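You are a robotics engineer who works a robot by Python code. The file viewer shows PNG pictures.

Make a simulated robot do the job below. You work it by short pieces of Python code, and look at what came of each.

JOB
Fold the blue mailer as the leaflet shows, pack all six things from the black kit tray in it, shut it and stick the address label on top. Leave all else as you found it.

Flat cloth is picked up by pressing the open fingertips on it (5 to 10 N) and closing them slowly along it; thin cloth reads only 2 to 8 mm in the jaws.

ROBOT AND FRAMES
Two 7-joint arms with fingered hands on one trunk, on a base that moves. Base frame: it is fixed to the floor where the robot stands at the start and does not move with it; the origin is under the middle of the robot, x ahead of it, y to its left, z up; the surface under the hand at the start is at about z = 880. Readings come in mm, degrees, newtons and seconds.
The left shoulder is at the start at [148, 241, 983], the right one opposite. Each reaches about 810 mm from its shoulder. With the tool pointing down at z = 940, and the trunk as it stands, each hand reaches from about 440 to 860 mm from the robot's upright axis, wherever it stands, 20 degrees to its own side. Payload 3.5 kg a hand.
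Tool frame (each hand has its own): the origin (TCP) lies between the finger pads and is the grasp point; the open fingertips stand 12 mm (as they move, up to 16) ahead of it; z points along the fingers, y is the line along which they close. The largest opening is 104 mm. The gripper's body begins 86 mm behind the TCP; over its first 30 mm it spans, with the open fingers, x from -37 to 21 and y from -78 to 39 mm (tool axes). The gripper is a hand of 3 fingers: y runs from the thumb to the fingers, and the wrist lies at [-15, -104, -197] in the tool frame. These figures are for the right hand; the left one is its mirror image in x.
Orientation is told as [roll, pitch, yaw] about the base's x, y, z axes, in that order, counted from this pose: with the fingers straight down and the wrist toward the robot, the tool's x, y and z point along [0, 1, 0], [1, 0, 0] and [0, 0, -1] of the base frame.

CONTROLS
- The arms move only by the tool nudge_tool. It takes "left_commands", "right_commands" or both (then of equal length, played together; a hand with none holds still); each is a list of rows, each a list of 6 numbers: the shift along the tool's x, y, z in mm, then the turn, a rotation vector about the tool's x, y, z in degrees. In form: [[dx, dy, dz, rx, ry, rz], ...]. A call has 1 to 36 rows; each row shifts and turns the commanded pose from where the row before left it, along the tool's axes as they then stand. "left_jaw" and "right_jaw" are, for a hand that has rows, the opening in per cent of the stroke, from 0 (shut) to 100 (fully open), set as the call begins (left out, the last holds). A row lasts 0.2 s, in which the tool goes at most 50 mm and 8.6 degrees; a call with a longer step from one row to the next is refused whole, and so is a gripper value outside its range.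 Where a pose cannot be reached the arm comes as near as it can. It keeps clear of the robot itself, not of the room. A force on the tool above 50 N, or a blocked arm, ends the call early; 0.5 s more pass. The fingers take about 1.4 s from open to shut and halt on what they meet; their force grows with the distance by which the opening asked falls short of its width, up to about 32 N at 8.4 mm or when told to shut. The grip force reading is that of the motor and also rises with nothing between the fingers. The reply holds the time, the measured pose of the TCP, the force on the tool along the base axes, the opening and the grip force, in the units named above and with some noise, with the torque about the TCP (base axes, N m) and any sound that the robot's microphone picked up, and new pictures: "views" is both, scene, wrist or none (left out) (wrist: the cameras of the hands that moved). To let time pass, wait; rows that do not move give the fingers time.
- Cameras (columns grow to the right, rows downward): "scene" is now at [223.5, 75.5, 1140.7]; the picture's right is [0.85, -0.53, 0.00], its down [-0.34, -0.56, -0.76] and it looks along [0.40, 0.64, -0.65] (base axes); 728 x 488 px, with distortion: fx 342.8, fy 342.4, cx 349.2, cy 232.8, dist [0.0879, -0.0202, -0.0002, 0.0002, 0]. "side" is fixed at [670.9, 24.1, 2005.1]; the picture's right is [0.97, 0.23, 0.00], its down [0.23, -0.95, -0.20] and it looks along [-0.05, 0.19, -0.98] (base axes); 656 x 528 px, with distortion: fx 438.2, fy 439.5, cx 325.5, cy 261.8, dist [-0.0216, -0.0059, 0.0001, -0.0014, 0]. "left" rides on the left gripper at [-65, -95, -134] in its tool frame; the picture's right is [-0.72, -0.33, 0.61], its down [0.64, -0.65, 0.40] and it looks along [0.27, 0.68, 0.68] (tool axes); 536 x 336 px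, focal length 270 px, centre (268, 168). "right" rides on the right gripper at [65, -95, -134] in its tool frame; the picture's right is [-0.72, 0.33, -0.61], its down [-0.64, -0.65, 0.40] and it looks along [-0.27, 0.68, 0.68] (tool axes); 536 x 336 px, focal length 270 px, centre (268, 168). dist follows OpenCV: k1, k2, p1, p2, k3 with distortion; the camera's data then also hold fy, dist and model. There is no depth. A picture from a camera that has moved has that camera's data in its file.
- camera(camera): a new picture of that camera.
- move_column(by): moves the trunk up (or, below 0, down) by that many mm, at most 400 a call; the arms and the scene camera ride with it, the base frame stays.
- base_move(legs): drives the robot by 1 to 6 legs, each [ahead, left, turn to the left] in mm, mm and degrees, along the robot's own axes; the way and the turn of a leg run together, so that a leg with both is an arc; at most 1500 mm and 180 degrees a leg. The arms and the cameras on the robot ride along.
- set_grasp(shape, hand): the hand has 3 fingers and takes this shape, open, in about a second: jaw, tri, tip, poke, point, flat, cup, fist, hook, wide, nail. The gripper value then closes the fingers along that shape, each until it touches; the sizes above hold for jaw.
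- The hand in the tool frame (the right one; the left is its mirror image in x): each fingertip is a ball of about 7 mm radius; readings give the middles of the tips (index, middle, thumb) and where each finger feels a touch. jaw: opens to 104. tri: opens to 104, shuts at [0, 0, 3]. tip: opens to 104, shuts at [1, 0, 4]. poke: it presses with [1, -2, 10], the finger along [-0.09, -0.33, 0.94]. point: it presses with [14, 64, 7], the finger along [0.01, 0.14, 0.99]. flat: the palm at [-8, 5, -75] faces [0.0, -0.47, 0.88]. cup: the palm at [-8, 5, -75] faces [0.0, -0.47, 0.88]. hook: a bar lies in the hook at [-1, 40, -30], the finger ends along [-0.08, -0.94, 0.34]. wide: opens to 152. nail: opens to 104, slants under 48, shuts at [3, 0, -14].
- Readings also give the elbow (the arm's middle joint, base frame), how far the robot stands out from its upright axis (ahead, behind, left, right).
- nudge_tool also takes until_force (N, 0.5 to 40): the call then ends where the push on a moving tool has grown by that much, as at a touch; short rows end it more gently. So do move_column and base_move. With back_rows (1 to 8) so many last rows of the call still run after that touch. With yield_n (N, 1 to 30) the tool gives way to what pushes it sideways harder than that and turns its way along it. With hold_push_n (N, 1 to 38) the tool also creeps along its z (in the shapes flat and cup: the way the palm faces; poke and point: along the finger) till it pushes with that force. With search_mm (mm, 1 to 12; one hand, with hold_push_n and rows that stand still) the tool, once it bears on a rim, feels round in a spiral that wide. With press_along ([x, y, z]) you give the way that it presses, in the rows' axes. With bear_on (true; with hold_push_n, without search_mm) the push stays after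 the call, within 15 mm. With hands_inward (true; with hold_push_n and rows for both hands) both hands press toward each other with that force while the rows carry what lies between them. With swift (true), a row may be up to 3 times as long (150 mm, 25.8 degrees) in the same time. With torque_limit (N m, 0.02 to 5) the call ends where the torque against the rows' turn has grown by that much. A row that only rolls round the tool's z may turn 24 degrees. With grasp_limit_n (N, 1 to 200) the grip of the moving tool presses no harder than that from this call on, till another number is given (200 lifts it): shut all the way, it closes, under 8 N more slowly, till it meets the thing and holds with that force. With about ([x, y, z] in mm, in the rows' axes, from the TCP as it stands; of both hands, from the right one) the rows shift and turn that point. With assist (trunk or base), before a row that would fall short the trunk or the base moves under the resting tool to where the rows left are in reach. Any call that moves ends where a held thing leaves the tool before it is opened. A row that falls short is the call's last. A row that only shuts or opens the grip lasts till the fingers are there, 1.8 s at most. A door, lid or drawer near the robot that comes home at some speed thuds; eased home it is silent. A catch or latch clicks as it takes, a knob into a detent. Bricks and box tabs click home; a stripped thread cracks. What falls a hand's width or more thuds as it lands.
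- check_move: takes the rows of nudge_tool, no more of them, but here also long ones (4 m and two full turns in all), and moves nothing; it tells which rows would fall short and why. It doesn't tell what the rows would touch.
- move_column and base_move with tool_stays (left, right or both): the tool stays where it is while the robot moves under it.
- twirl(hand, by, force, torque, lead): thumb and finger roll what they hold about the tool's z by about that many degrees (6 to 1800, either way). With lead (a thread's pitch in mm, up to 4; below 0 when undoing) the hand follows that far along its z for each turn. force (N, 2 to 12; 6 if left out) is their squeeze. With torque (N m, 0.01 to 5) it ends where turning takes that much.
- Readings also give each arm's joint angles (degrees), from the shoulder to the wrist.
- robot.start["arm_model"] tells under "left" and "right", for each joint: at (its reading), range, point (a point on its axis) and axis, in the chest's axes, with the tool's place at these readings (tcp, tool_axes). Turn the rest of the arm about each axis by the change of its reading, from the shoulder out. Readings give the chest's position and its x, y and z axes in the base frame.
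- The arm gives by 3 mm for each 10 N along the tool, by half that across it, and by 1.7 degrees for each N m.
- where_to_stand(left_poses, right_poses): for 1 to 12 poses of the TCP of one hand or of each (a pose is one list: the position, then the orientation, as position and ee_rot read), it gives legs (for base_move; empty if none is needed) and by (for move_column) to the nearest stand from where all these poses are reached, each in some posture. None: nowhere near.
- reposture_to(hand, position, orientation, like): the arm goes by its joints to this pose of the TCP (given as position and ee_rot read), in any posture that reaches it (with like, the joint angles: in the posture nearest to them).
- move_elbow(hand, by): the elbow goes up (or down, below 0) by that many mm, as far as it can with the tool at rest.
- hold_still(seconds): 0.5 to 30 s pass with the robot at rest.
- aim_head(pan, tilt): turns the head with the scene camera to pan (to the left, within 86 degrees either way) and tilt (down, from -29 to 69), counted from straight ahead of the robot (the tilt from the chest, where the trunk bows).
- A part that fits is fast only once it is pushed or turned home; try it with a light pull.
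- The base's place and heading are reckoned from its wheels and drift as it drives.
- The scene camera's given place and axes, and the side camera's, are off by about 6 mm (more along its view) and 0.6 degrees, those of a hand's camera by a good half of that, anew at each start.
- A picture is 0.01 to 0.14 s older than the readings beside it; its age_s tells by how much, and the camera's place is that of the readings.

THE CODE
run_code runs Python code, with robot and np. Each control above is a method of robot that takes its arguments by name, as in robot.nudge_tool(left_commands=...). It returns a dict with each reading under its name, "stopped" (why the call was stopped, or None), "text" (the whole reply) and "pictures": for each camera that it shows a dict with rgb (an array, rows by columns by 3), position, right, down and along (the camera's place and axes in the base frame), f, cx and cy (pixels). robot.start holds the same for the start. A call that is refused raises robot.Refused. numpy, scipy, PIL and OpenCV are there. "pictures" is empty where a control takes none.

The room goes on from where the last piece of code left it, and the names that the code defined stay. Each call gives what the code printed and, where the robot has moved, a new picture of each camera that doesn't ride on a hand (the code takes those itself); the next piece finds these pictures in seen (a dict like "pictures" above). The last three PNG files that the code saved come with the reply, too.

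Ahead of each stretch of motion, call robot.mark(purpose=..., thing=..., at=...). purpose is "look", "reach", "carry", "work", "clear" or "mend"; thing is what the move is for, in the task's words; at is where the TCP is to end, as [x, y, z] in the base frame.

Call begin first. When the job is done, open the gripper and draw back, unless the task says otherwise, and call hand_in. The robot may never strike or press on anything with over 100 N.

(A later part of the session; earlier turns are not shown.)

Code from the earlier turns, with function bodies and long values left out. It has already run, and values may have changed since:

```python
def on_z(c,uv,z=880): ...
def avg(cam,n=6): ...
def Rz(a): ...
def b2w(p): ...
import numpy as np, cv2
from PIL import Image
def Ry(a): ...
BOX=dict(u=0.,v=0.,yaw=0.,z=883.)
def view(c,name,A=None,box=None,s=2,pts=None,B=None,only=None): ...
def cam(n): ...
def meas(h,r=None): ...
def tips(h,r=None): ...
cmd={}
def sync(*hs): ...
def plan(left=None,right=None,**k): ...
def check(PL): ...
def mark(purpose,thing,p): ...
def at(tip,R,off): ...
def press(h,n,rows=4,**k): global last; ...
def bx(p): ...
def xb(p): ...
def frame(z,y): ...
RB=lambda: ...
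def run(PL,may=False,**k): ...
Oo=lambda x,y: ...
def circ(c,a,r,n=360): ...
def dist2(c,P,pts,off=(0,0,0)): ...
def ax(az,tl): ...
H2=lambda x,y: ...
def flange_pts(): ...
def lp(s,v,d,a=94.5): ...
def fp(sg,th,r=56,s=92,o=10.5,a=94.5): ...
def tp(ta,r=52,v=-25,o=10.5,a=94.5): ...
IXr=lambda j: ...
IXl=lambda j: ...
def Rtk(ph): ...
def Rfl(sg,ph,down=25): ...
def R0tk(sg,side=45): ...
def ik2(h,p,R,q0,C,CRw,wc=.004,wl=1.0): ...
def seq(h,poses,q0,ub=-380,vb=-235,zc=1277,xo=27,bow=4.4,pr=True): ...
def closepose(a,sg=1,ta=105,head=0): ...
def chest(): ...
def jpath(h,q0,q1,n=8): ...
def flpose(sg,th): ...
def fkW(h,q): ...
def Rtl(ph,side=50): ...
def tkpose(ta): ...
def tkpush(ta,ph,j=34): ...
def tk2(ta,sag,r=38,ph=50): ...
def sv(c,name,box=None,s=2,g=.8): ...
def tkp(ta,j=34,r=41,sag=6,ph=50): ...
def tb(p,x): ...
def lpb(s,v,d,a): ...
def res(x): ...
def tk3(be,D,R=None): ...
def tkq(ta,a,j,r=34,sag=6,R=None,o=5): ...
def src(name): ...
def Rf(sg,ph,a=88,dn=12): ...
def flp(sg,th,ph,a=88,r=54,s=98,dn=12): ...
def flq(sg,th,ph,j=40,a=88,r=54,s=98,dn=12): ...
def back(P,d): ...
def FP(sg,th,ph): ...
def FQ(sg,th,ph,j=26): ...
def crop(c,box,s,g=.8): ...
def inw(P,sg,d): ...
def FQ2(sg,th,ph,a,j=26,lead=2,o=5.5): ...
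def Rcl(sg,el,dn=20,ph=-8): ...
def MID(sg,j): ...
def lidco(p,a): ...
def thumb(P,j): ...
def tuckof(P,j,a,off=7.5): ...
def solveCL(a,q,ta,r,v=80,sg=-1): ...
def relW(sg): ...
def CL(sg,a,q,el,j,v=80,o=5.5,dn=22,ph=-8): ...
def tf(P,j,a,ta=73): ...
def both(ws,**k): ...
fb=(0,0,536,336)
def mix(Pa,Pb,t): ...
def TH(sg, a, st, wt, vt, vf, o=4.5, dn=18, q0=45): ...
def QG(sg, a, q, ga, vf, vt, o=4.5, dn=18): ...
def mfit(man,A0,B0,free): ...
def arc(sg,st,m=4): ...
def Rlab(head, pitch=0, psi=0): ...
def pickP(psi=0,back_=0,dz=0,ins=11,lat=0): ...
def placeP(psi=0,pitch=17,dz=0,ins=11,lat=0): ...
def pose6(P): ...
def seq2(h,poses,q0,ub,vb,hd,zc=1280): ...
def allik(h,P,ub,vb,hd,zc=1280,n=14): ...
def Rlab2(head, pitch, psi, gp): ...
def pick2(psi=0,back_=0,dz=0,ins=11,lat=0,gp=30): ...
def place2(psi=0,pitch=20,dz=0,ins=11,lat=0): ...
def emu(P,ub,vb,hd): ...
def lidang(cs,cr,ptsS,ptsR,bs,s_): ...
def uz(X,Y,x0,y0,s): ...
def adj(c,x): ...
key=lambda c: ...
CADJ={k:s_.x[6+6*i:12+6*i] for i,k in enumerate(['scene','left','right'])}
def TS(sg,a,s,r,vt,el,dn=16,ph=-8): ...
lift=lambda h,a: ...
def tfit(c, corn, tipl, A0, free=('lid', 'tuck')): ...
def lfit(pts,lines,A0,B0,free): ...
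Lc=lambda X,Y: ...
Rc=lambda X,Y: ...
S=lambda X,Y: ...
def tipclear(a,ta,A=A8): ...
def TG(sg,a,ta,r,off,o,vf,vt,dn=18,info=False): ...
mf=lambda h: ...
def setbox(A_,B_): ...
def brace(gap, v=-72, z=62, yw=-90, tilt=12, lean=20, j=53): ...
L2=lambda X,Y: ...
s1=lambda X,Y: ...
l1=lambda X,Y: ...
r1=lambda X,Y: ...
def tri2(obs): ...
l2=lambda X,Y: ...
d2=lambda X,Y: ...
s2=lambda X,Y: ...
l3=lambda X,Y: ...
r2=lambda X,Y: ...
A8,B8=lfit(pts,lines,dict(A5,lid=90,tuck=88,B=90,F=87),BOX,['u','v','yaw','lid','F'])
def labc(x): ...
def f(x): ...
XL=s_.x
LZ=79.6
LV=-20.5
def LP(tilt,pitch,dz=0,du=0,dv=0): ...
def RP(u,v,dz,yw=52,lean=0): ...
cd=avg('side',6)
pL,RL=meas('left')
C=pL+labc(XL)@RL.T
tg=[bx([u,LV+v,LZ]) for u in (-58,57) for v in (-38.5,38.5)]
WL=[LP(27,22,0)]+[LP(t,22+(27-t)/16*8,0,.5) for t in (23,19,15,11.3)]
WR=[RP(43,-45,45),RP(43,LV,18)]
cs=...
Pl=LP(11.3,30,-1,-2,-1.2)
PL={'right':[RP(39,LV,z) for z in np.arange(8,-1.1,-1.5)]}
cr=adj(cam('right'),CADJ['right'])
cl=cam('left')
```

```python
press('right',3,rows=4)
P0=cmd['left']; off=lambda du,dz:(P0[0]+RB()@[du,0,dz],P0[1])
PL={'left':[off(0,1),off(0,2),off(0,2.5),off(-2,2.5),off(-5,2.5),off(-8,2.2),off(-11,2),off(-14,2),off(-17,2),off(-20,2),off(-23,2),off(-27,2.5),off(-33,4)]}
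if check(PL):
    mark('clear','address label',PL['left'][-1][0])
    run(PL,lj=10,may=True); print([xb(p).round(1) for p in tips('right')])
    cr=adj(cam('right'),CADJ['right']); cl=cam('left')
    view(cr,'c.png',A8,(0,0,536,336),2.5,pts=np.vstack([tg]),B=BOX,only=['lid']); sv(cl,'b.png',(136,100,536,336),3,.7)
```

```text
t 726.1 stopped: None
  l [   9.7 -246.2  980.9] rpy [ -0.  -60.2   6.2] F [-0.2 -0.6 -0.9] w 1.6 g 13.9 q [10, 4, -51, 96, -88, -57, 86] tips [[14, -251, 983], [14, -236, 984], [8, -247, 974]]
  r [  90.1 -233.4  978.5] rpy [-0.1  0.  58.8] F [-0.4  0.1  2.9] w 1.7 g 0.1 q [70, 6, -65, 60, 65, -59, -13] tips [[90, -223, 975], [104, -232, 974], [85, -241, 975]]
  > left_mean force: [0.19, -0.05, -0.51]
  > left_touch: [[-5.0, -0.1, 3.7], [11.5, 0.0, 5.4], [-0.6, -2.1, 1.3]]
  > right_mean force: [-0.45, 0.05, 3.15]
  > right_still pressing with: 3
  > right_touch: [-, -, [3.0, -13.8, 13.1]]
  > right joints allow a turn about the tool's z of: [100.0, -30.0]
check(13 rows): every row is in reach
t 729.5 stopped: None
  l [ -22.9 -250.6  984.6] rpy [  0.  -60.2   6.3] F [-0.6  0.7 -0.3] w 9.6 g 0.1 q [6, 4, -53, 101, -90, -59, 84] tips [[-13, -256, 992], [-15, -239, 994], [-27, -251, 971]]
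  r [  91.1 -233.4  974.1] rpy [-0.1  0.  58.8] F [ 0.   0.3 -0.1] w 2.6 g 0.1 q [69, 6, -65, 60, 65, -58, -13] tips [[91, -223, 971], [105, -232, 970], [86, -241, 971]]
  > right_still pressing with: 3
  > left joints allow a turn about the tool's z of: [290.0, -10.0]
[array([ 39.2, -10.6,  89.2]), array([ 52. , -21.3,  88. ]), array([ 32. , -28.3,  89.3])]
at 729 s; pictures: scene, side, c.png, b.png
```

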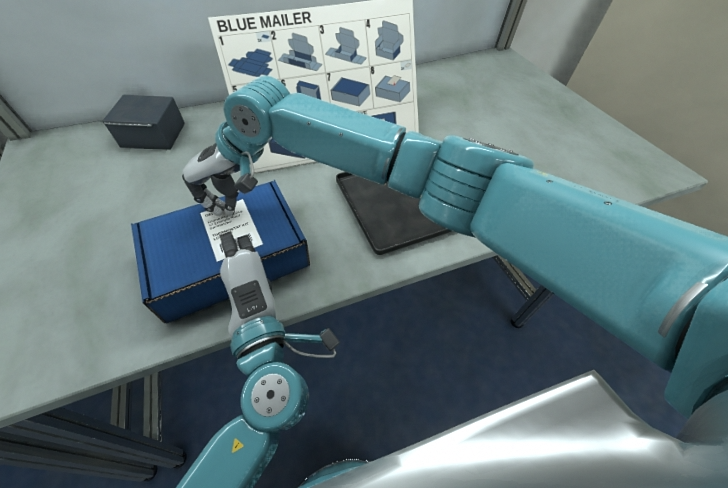

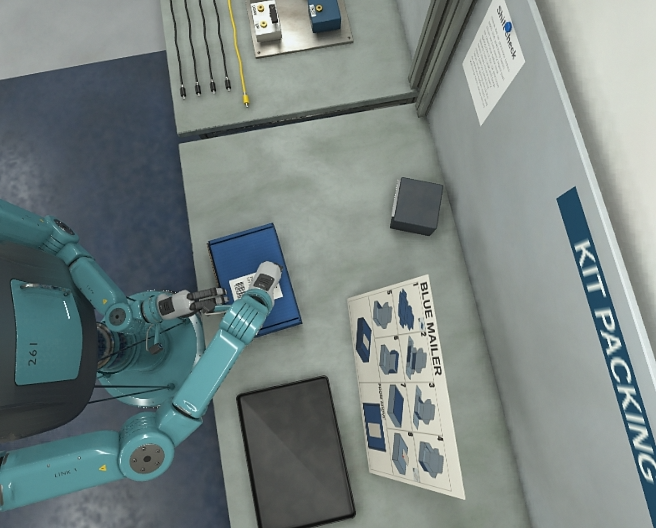

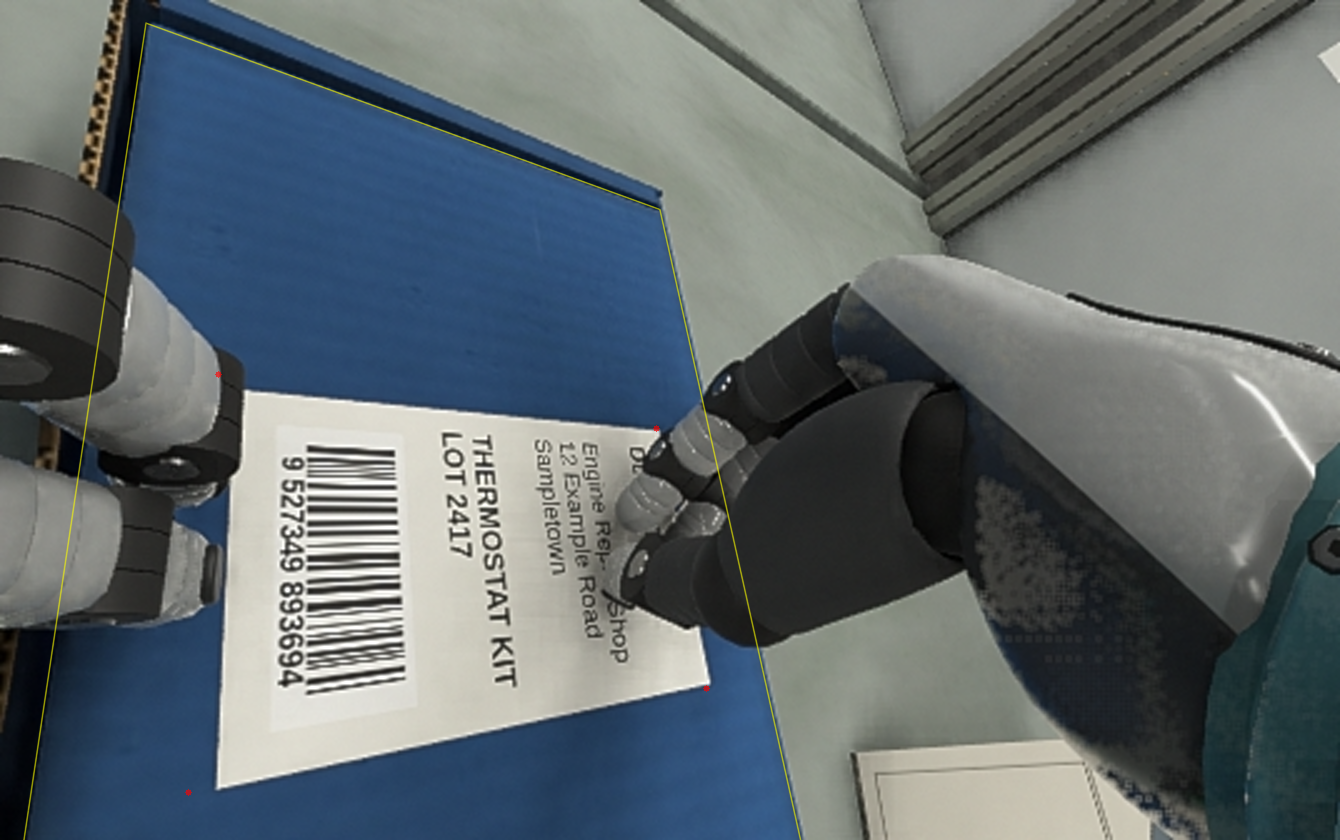

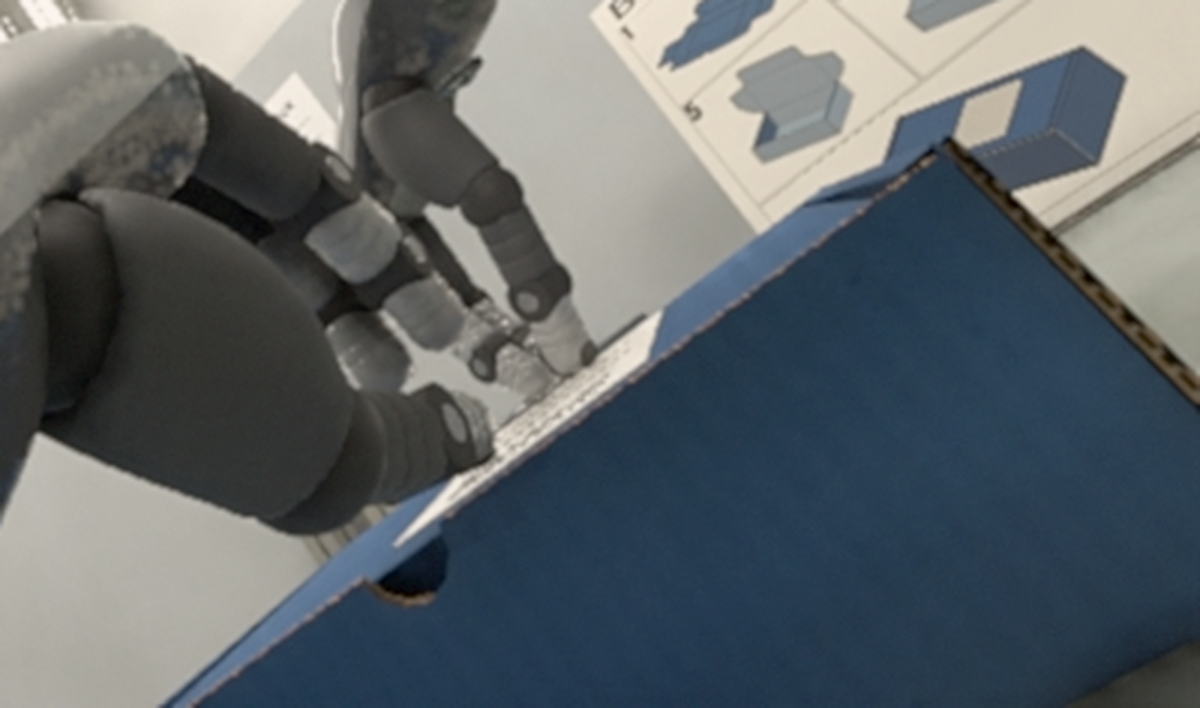

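```python
mark('work','address label, pressed on',meas('right')[0])
press('right',10,rows=7)
Rh=Rlab2(-8,0,0,40); HP=lambda dz:at(bx([-48,84,86.5+dz]),Rh,[0,-13,2.5])
P0=cmd['left']; PL=plan(left=[(P0[0]+[-4,22,14],P0[1]),HP(16),HP(6)],step=22,rstep=5,blend=10)
if check(PL):
    mark('reach','mailer, to steady it',HP(0)[0])
    run(PL,quiet=True)
    run({'left':[HP(z) for z in np.arange(4,-6.1,-2)]},until_force=4); print([xb(p).round(1) for p in tips('left')],[xb(p).round(1) for p in tips('right')])
    cr=adj(cam('right'),CADJ['right']); cs=adj(cam('scene'),CADJ['scene'])
    view(cr,'c.png',A8,(0,0,536,336),2.5,pts=np.vstack([tg]),B=BOX,only=['lid']); view(cs,'a.png',A8,(110,130,350,330),5,pts=np.vstack([tg]),B=BOX,only=['lid'])
```

```text
t 731.4 stopped: None
  l [ -24.2 -250.6  984.8] rpy [  0.  -60.2   6.3] F [-0.4 -0.2  0. ] w 9.6 g 0.0 q [5, 4, -53, 101, -90, -59, 84] tips [[-14, -256, 992], [-17, -239, 994], [-28, -251, 972]]
  r [  91.4 -232.6  971.5] rpy [-0.1 -0.3 59. ] F [ 0.3 -0.9  9. ] w 1.0 g 0.0 q [69, 5, -65, 59, 65, -58, -14] tips [[90, -223, 967], [105, -232, 968], [88, -239, 968]]
  > left_mean force: [0.2, -0.01, 0.08]
  > right_mean force: [-0.1, -1.58, 8.41]
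  > right_still pressing with: 10
  > right_touch: [[8.8, 7.9, 12.1], [-9.3, 4.4, 10.9], [3.3, -10.0, 11.8]]
  > right joints allow a turn about the tool's z of: [100.0, -30.0]
check(7 rows): every row is in reach
t 736.0 stopped: None
  l [  -1.6 -137.9  975.3] rpy [  0.1 -50.3  -8.1] F [-1.2 -0.2  2.2] w 12.1 g 0.1 q [5, 31, -39, 118, -53, -39, 76] tips [[8, -146, 982], [10, -129, 983], [-7, -137, 965]]
  r [  90.2 -233.4  971.4] rpy [-0.1 -0.2 59. ] F [-1.4 -1.  10.2] w 3.5 g 0.0 q [69, 5, -65, 59, 65, -58, -14] tips [[89, -223, 967], [104, -231, 968], [85, -242, 968]]
  > left_touch: [-, -, [-3.6, -14.5, 11.9]]
  > right_still pressing with: 10
  > right_touch: [[10.2, 9.9, 12.2], [-7.6, 6.2, 12.1], [2.7, -12.9, 12.2]]
  > left joints allow a turn about the tool's z of: [120.0, -60.0]
[array([-34. ,  75.6, 100.4]), array([-30.3,  92.4, 101.2]), array([-48.2,  86.2,  83.8])] [array([ 37.4, -11. ,  85.5]), array([ 51. , -20.1,  86.3]), array([ 30.4, -28.9,  86.9])]
at 736 s; pictures: scene, side, c.png, a.png
```

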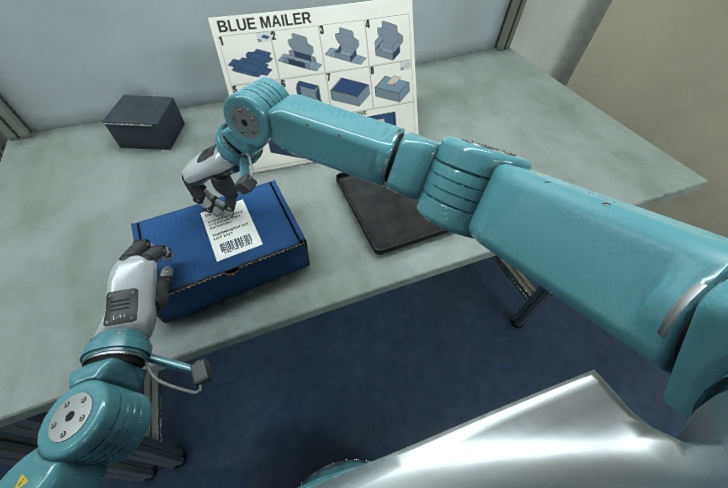

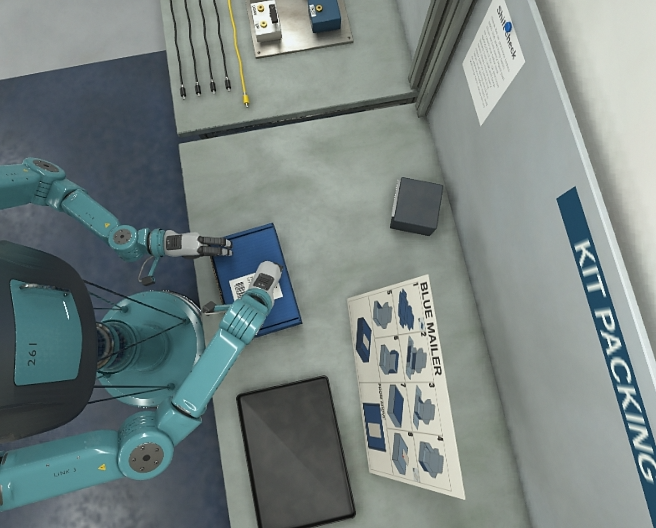

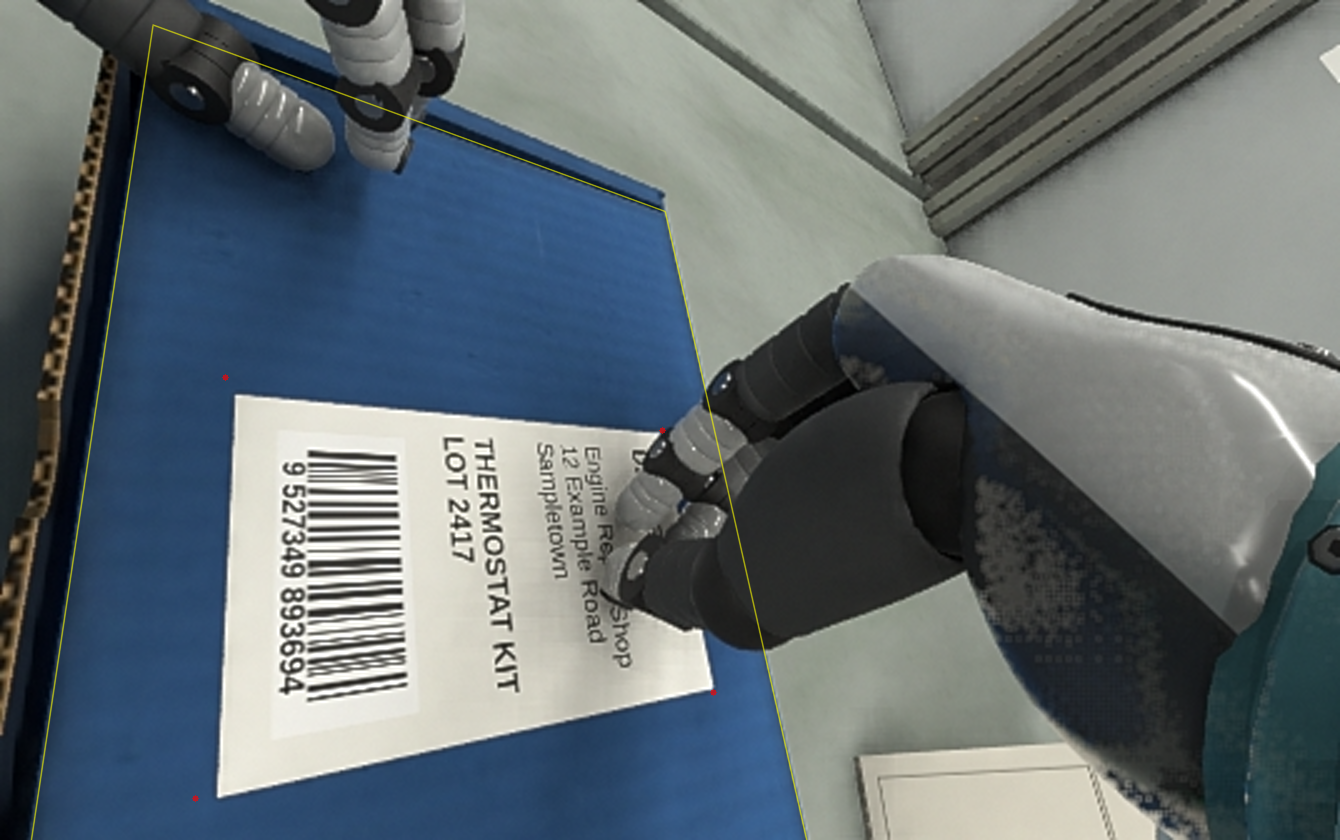

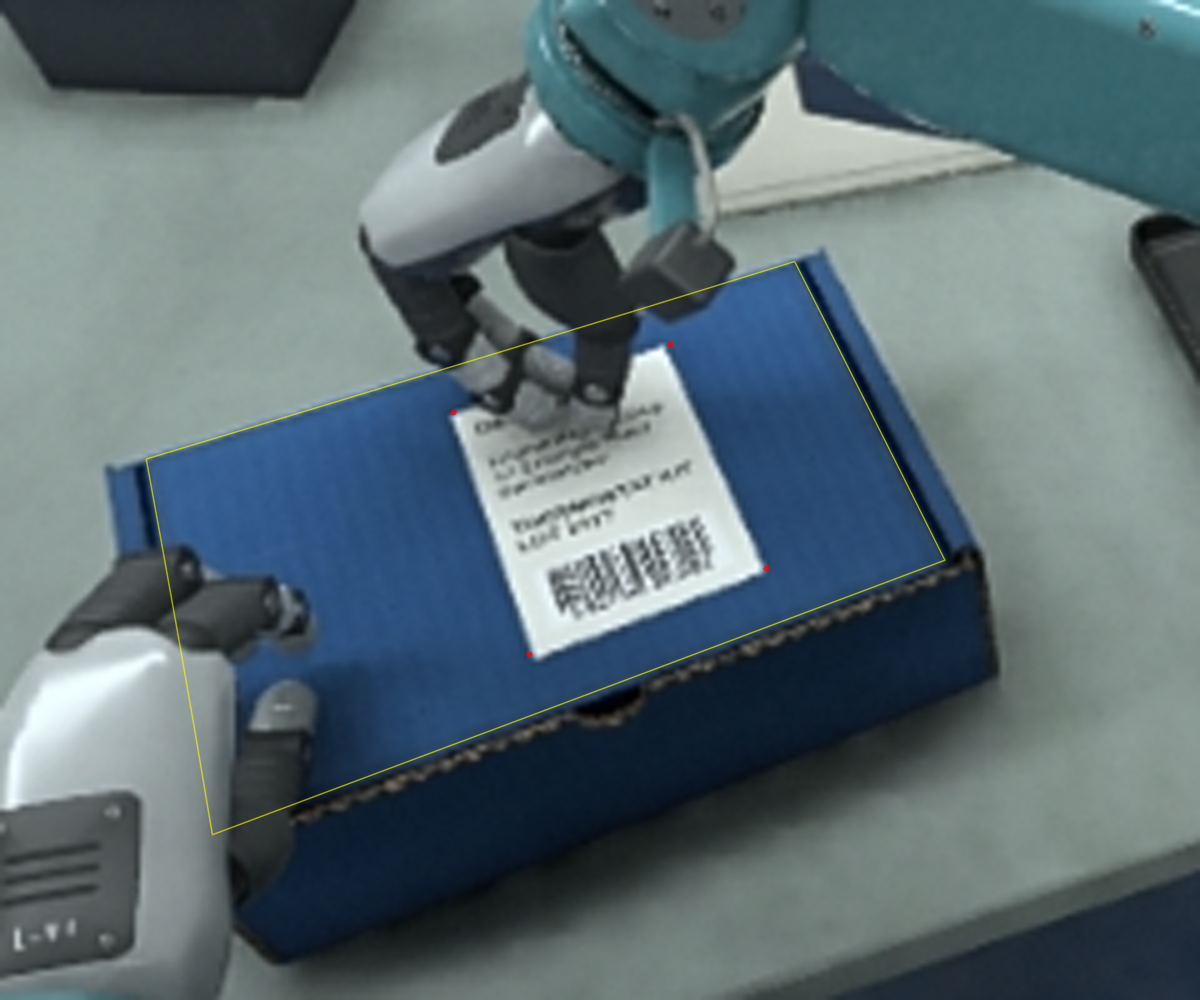

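```python
P0=cmd['left']; run({'left':[(P0[0]+[0,0,-1],P0[1]),(P0[0]+[0,0,-2],P0[1])]},quiet=True)
sync('right'); Pr=cmd['right']; WP=lambda u,v:(Pr[0]+RB()@[u-39,v,0],Pr[1])
PL=plan(right=[WP(-42,0)],step=10)
mark('work','address label, rubbed down',PL['right'][-1][0])
if check(PL):
    run(PL,may=True,hold_push_n=7,bear_on=True); print([xb(p).round(1) for p in tips('right')])
    cs=adj(cam('scene'),CADJ['scene']); view(cs,'a.png',A8,(110,130,350,330),5,pts=np.vstack([tg]),B=BOX,only=['lid'])
```

```text
check(10 rows): every row is in reach
t 739.4 stopped: None
  l [  -1.3 -137.6  976.9] rpy [  0.1 -50.5  -8. ] F [0.2 0.4 8.7] w 10.3 g 0.0 q [5, 31, -39, 118, -53, -39, 76] tips [[8, -145, 984], [10, -128, 984], [-8, -137, 964]]
  r [  10.6 -243.3  969.7] rpy [-0.3 -0.5 58.9] F [ 0.9 -0.3  6.6] w 3.7 g 0.0 q [62, 16, -67, 88, 55, -63, 5] tips [[10, -234, 966], [24, -242, 966], [6, -250, 967]]
  > left_touch: [-, -, [-4.1, -16.3, 11.6]]
  > right_still pressing with: 7
  > right_touch: [-, [-7.0, 6.0, 12.2], [3.9, -11.9, 11.8]]
  > right joints allow a turn about the tool's z of: [130.0, -70.0]
[array([-43. , -12.3,  84.1]), array([-29.8, -22.4,  84.2]), array([-49.1, -28. ,  84.9])]
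at 740 s; pictures: scene, side, a.png
```

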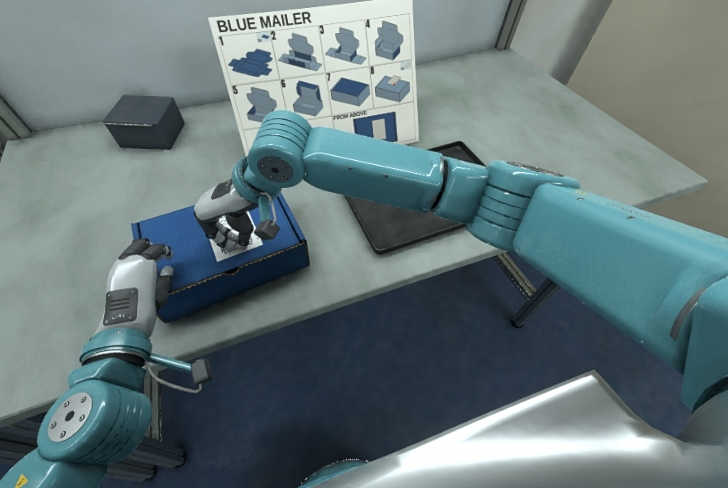

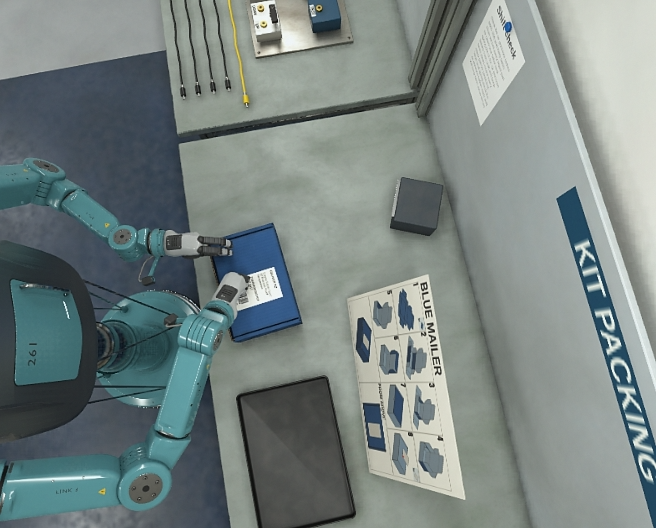

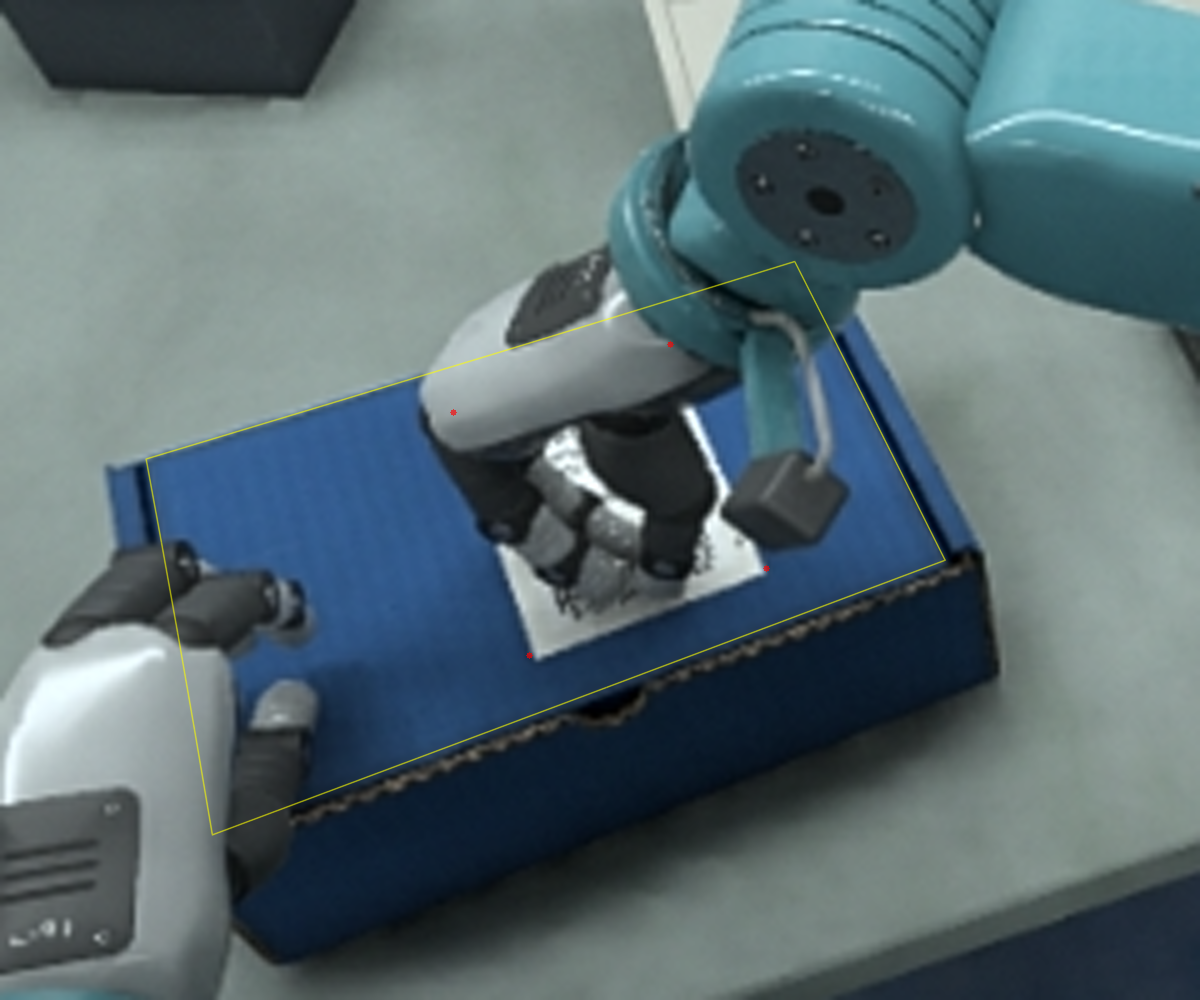

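```python
sync('right'); Pr2=cmd['right']; WP=lambda u,v:(Pr2[0]+RB()@[u+42,v,0],Pr2[1])
PL=plan(right=[WP(-39,21),WP(39,21),WP(39,-21),WP(-41,-21)],step=13,blend=5)
mark('work','address label, rubbed down',PL['right'][-1][0])
if check(PL):
    run(PL,may=True,hold_push_n=7); print([xb(p).round(1) for p in tips('right')])
```

```text
check(20 rows): every row is in reach
t 744.2 stopped: None
  l [  -1.3 -137.6  976.8] rpy [  0.1 -50.5  -8. ] F [0.1 0.2 9.2] w 11.2 g 0.0 q [5, 31, -39, 118, -53, -39, 76] tips [[8, -145, 984], [10, -128, 984], [-8, -137, 964]]
  r [  13.8 -261.8  969.2] rpy [-0.3 -0.5 59. ] F [1.2 0.4 7.8] w 1.4 g 0.0 q [60, 19, -64, 89, 56, -64, 2] tips [[13, -253, 965], [27, -261, 965], [11, -269, 966]]
  > left_touch: [-, -, [-3.9, -16.2, 12.0]]
  > right_touch: [-, [-7.6, 5.6, 11.7], [3.3, -11.8, 12.3]]
  > right joints allow a turn about the tool's z of: [140.0, -70.0]
[array([-42. , -31.1,  83.6]), array([-28.9, -41.2,  83.7]), array([-45.9, -47.1,  84.7])]
at 744 s; pictures: scene, side
```

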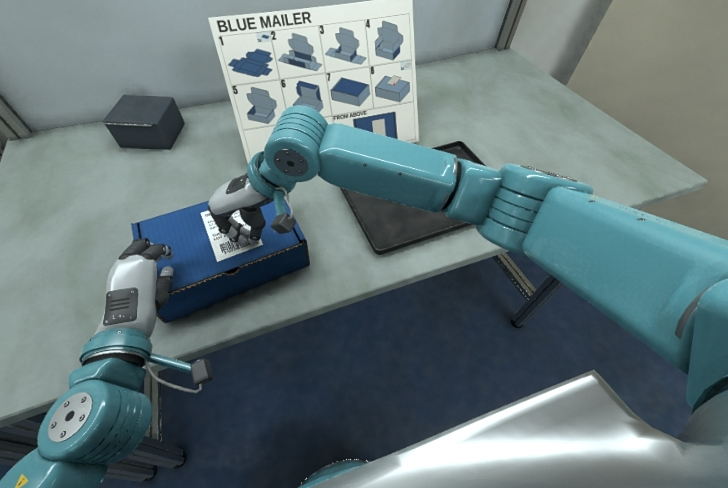

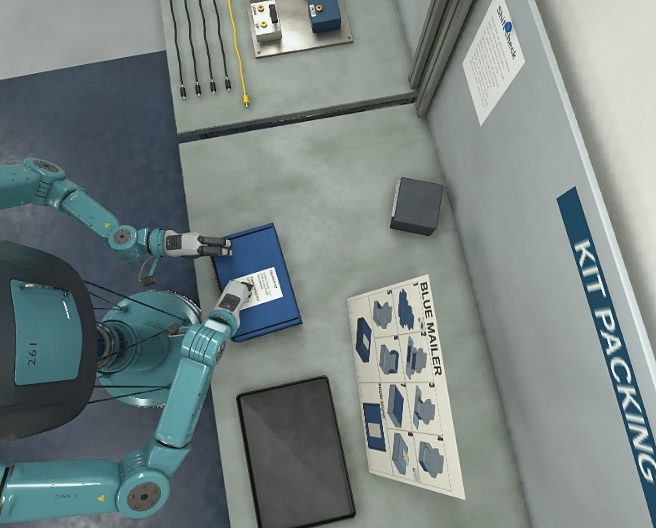

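```python
sync(); PLf,PRt=cmd['left'],cmd['right']
L1=(PLf[0]+[-6,14,58],PLf[1]); R1_=(PRt[0]+[-4,-14,56],PRt[1])
L2_=(np.array([-35.,-10,1095]),Rlab2(-22,0,0,42)); R2_=(np.array([-35.,-440,1085]),Rz(48)@Ry(-18)@frame([0,0,-1],[1,0,0]))
PL=plan(left=[(PLf[0]+[0,0,16],PLf[1]),L1,L2_],right=[(PRt[0]+[0,0,16],PRt[1]),R1_,R2_],step=26,rstep=6,blend=12)
if check(PL):
    mark('clear','mailer',L2_[0])
    k=next(i for i in range(len(PL['left'])) if PL['left'][i][0][2]>PLf[0][2]+48 and PL['right'][i][0][2]>PRt[0][2]+30)+1; print(k,len(PL['left']))
    run({h:PL[h][:k] for h in PL},may=True,quiet=True)
    run({h:PL[h][k:] for h in PL},lj=100,rj=100,may=True)
    cs=adj(avg('scene',8),CADJ['scene']); cd=avg('side',8); cr=avg('right',4)
    sv(cs,'a.png',(110,150,340,335),5.5,.7); sv(cd,'b.png',(185,205,325,360),7,.8); sv(cr,'c.png',fb,2.5,.7)
```

```text
check(11 rows): every row is in reach
4 11
t 747.6 stopped: None
  l [ -33.   -10.9 1090.2] rpy [  0.2 -47.7 -22.1] F [ 1.2  0.4 -0.5] w 97.3 g 0.1 q [-18, 74, -2, 134, -30, -20, 94] tips [[1, -32, 1128], [11, -16, 1131], [-68, 4, 1045]]
  r [ -34.8 -444.3 1082.8] rpy [  0.1 -17.5  47.9] F [ 0.6 -0.4  0. ] w 103.6 g 0.1 q [45, 61, -42, 126, 68, -50, 7] tips [[-3, -399, 1097], [12, -409, 1097], [-72, -485, 1062]]
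  > left joints allow a turn about the tool's z of: [260.0, -40.0]
  > right joints allow a turn about the tool's z of: [80.0, -190.0]
at 762 s; pictures: scene, side, a.png, b.png, c.png
```

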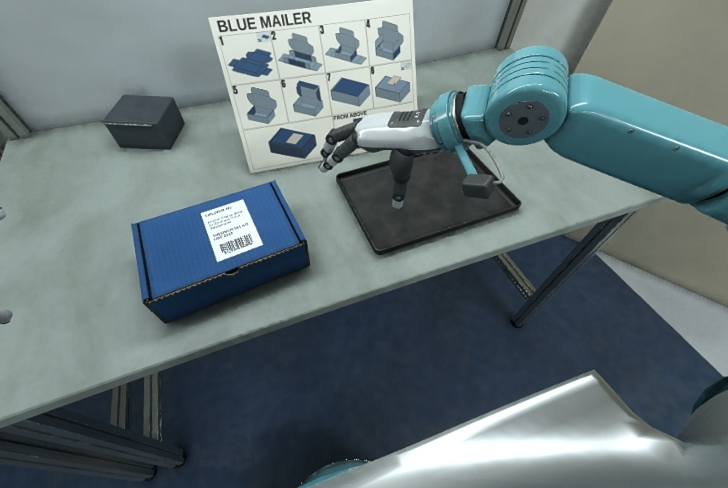

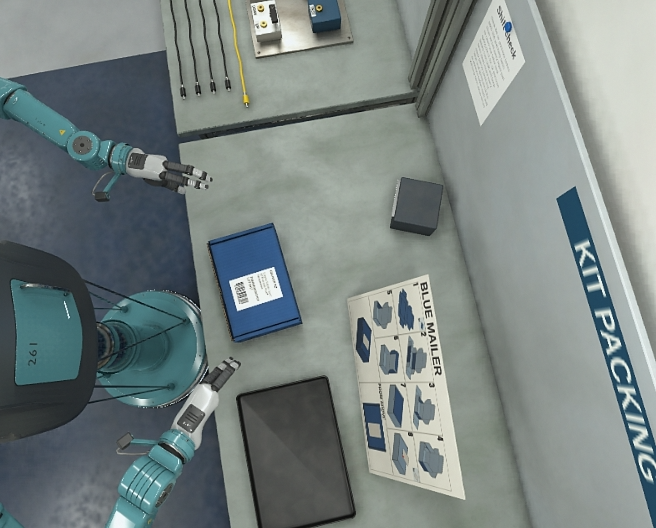

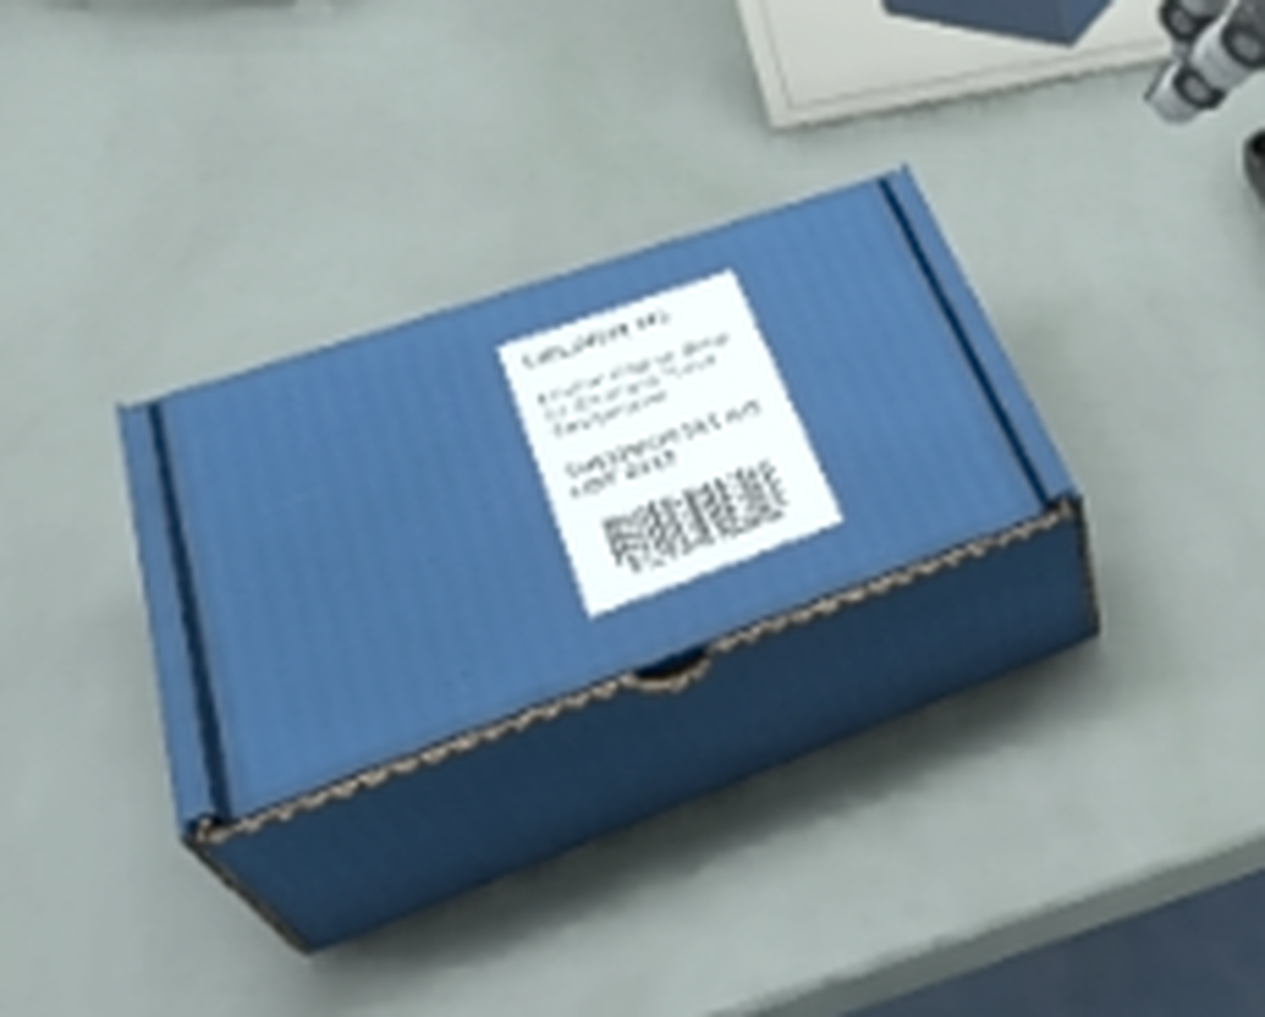

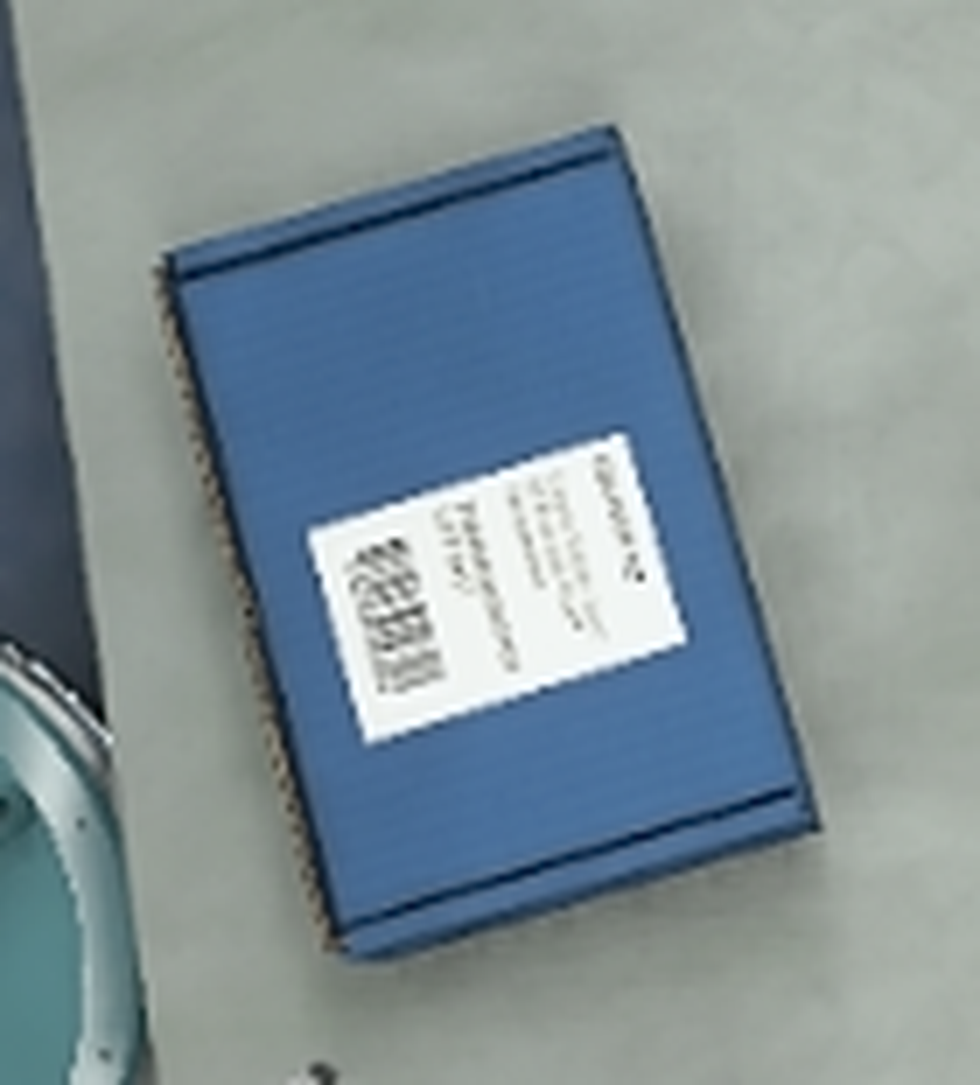

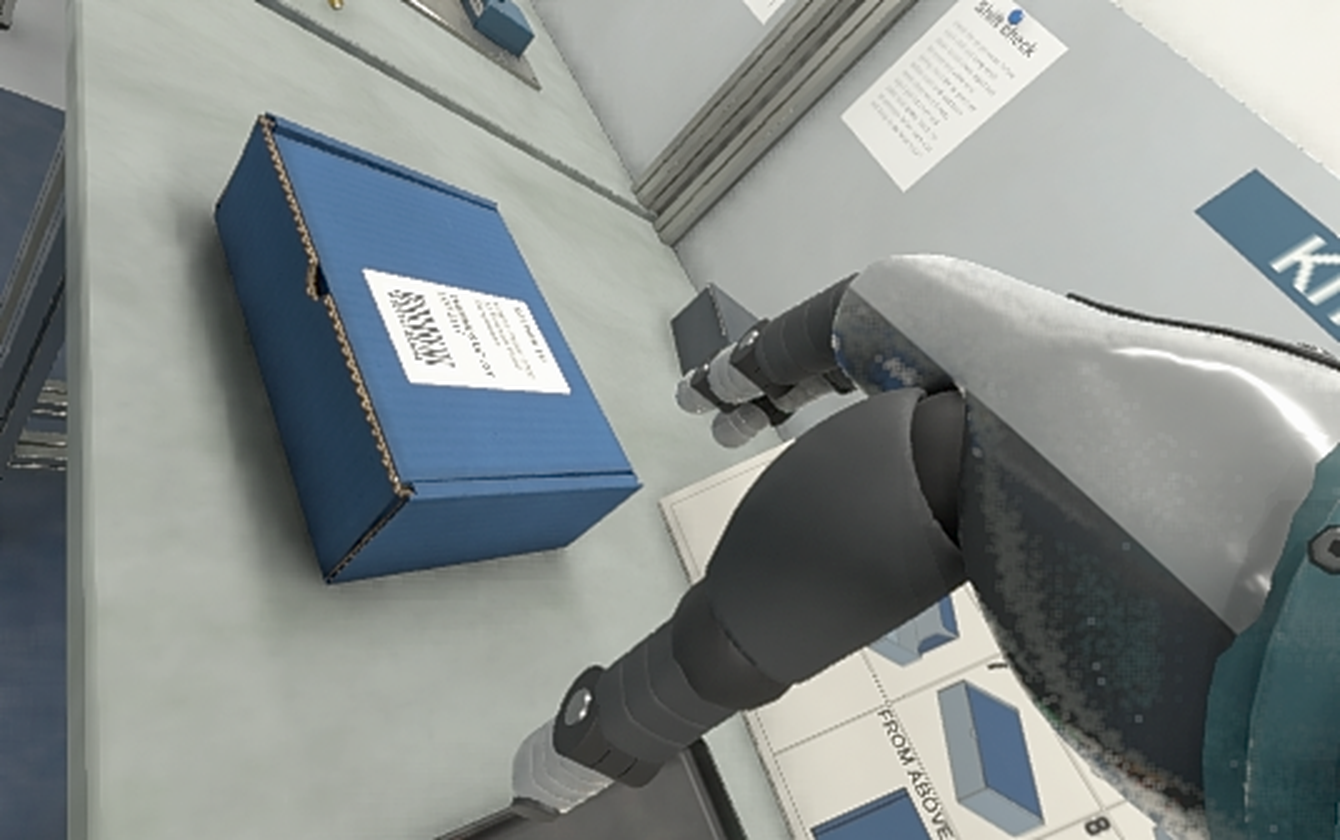

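```python
s3=lambda X,Y:uz(X,Y,110,150,5.5)
Q=[xb(b2w(np.ravel(on_z(cs,[s3(*q)],BOX['z']+z)))) for q,z in (((497,347),79.6),((732,268),79.6),((845,520),77.3),((592,620),77.3))]
print(np.round(Q,1),np.mean(Q,0).round(1))
c0=robot.start['pictures']['side']; c1=avg('side',3)
Image.fromarray(np.hstack([c0['rgb'],c1['rgb']])).resize((1640,660),Image.LANCZOS).save('a.png')
sv(adj(avg('scene',3),CADJ['scene']),'b.png',(110,150,340,335),4,.7)
```

```text
[[ 56.2  18.8  79.6]
 [ 58.5 -57.5  79.6]
 [-57.5 -59.1  77.3]
 [-60.2  16.6  77.3]] [ -0.8 -20.3  78.4]
at 768 s; pictures: a.png, b.png
```

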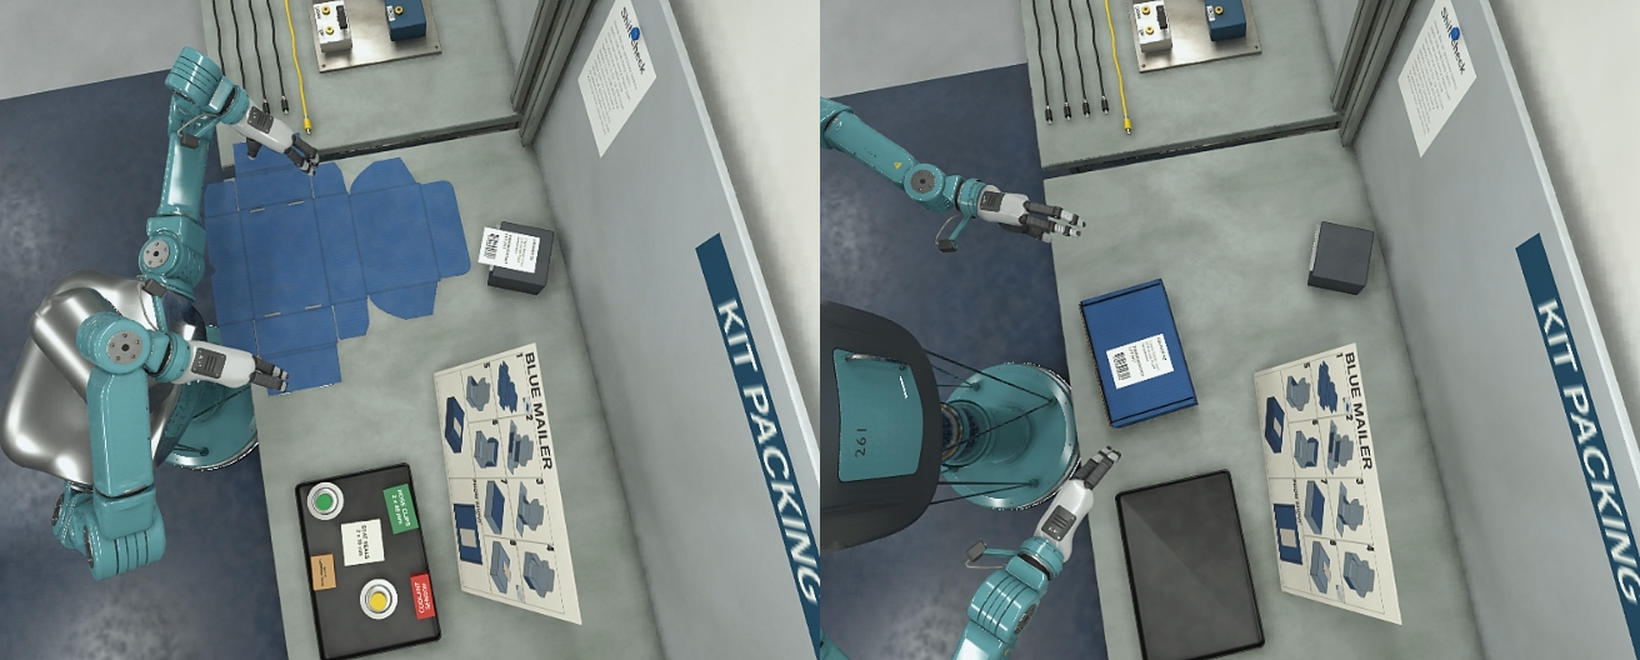

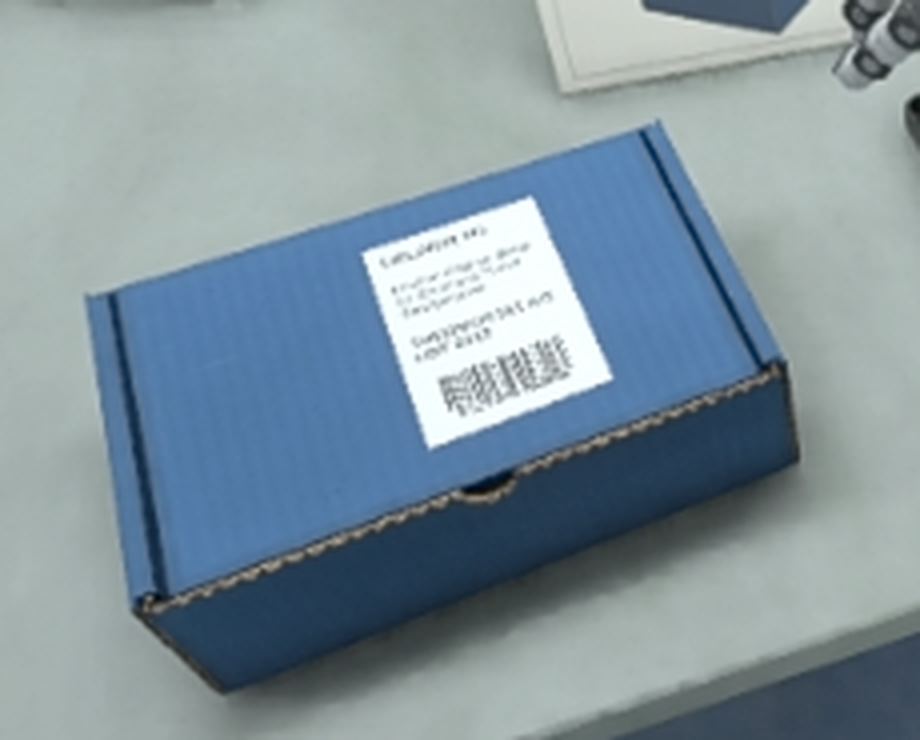

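Request:
hand_in()

```text
Handed in.
```

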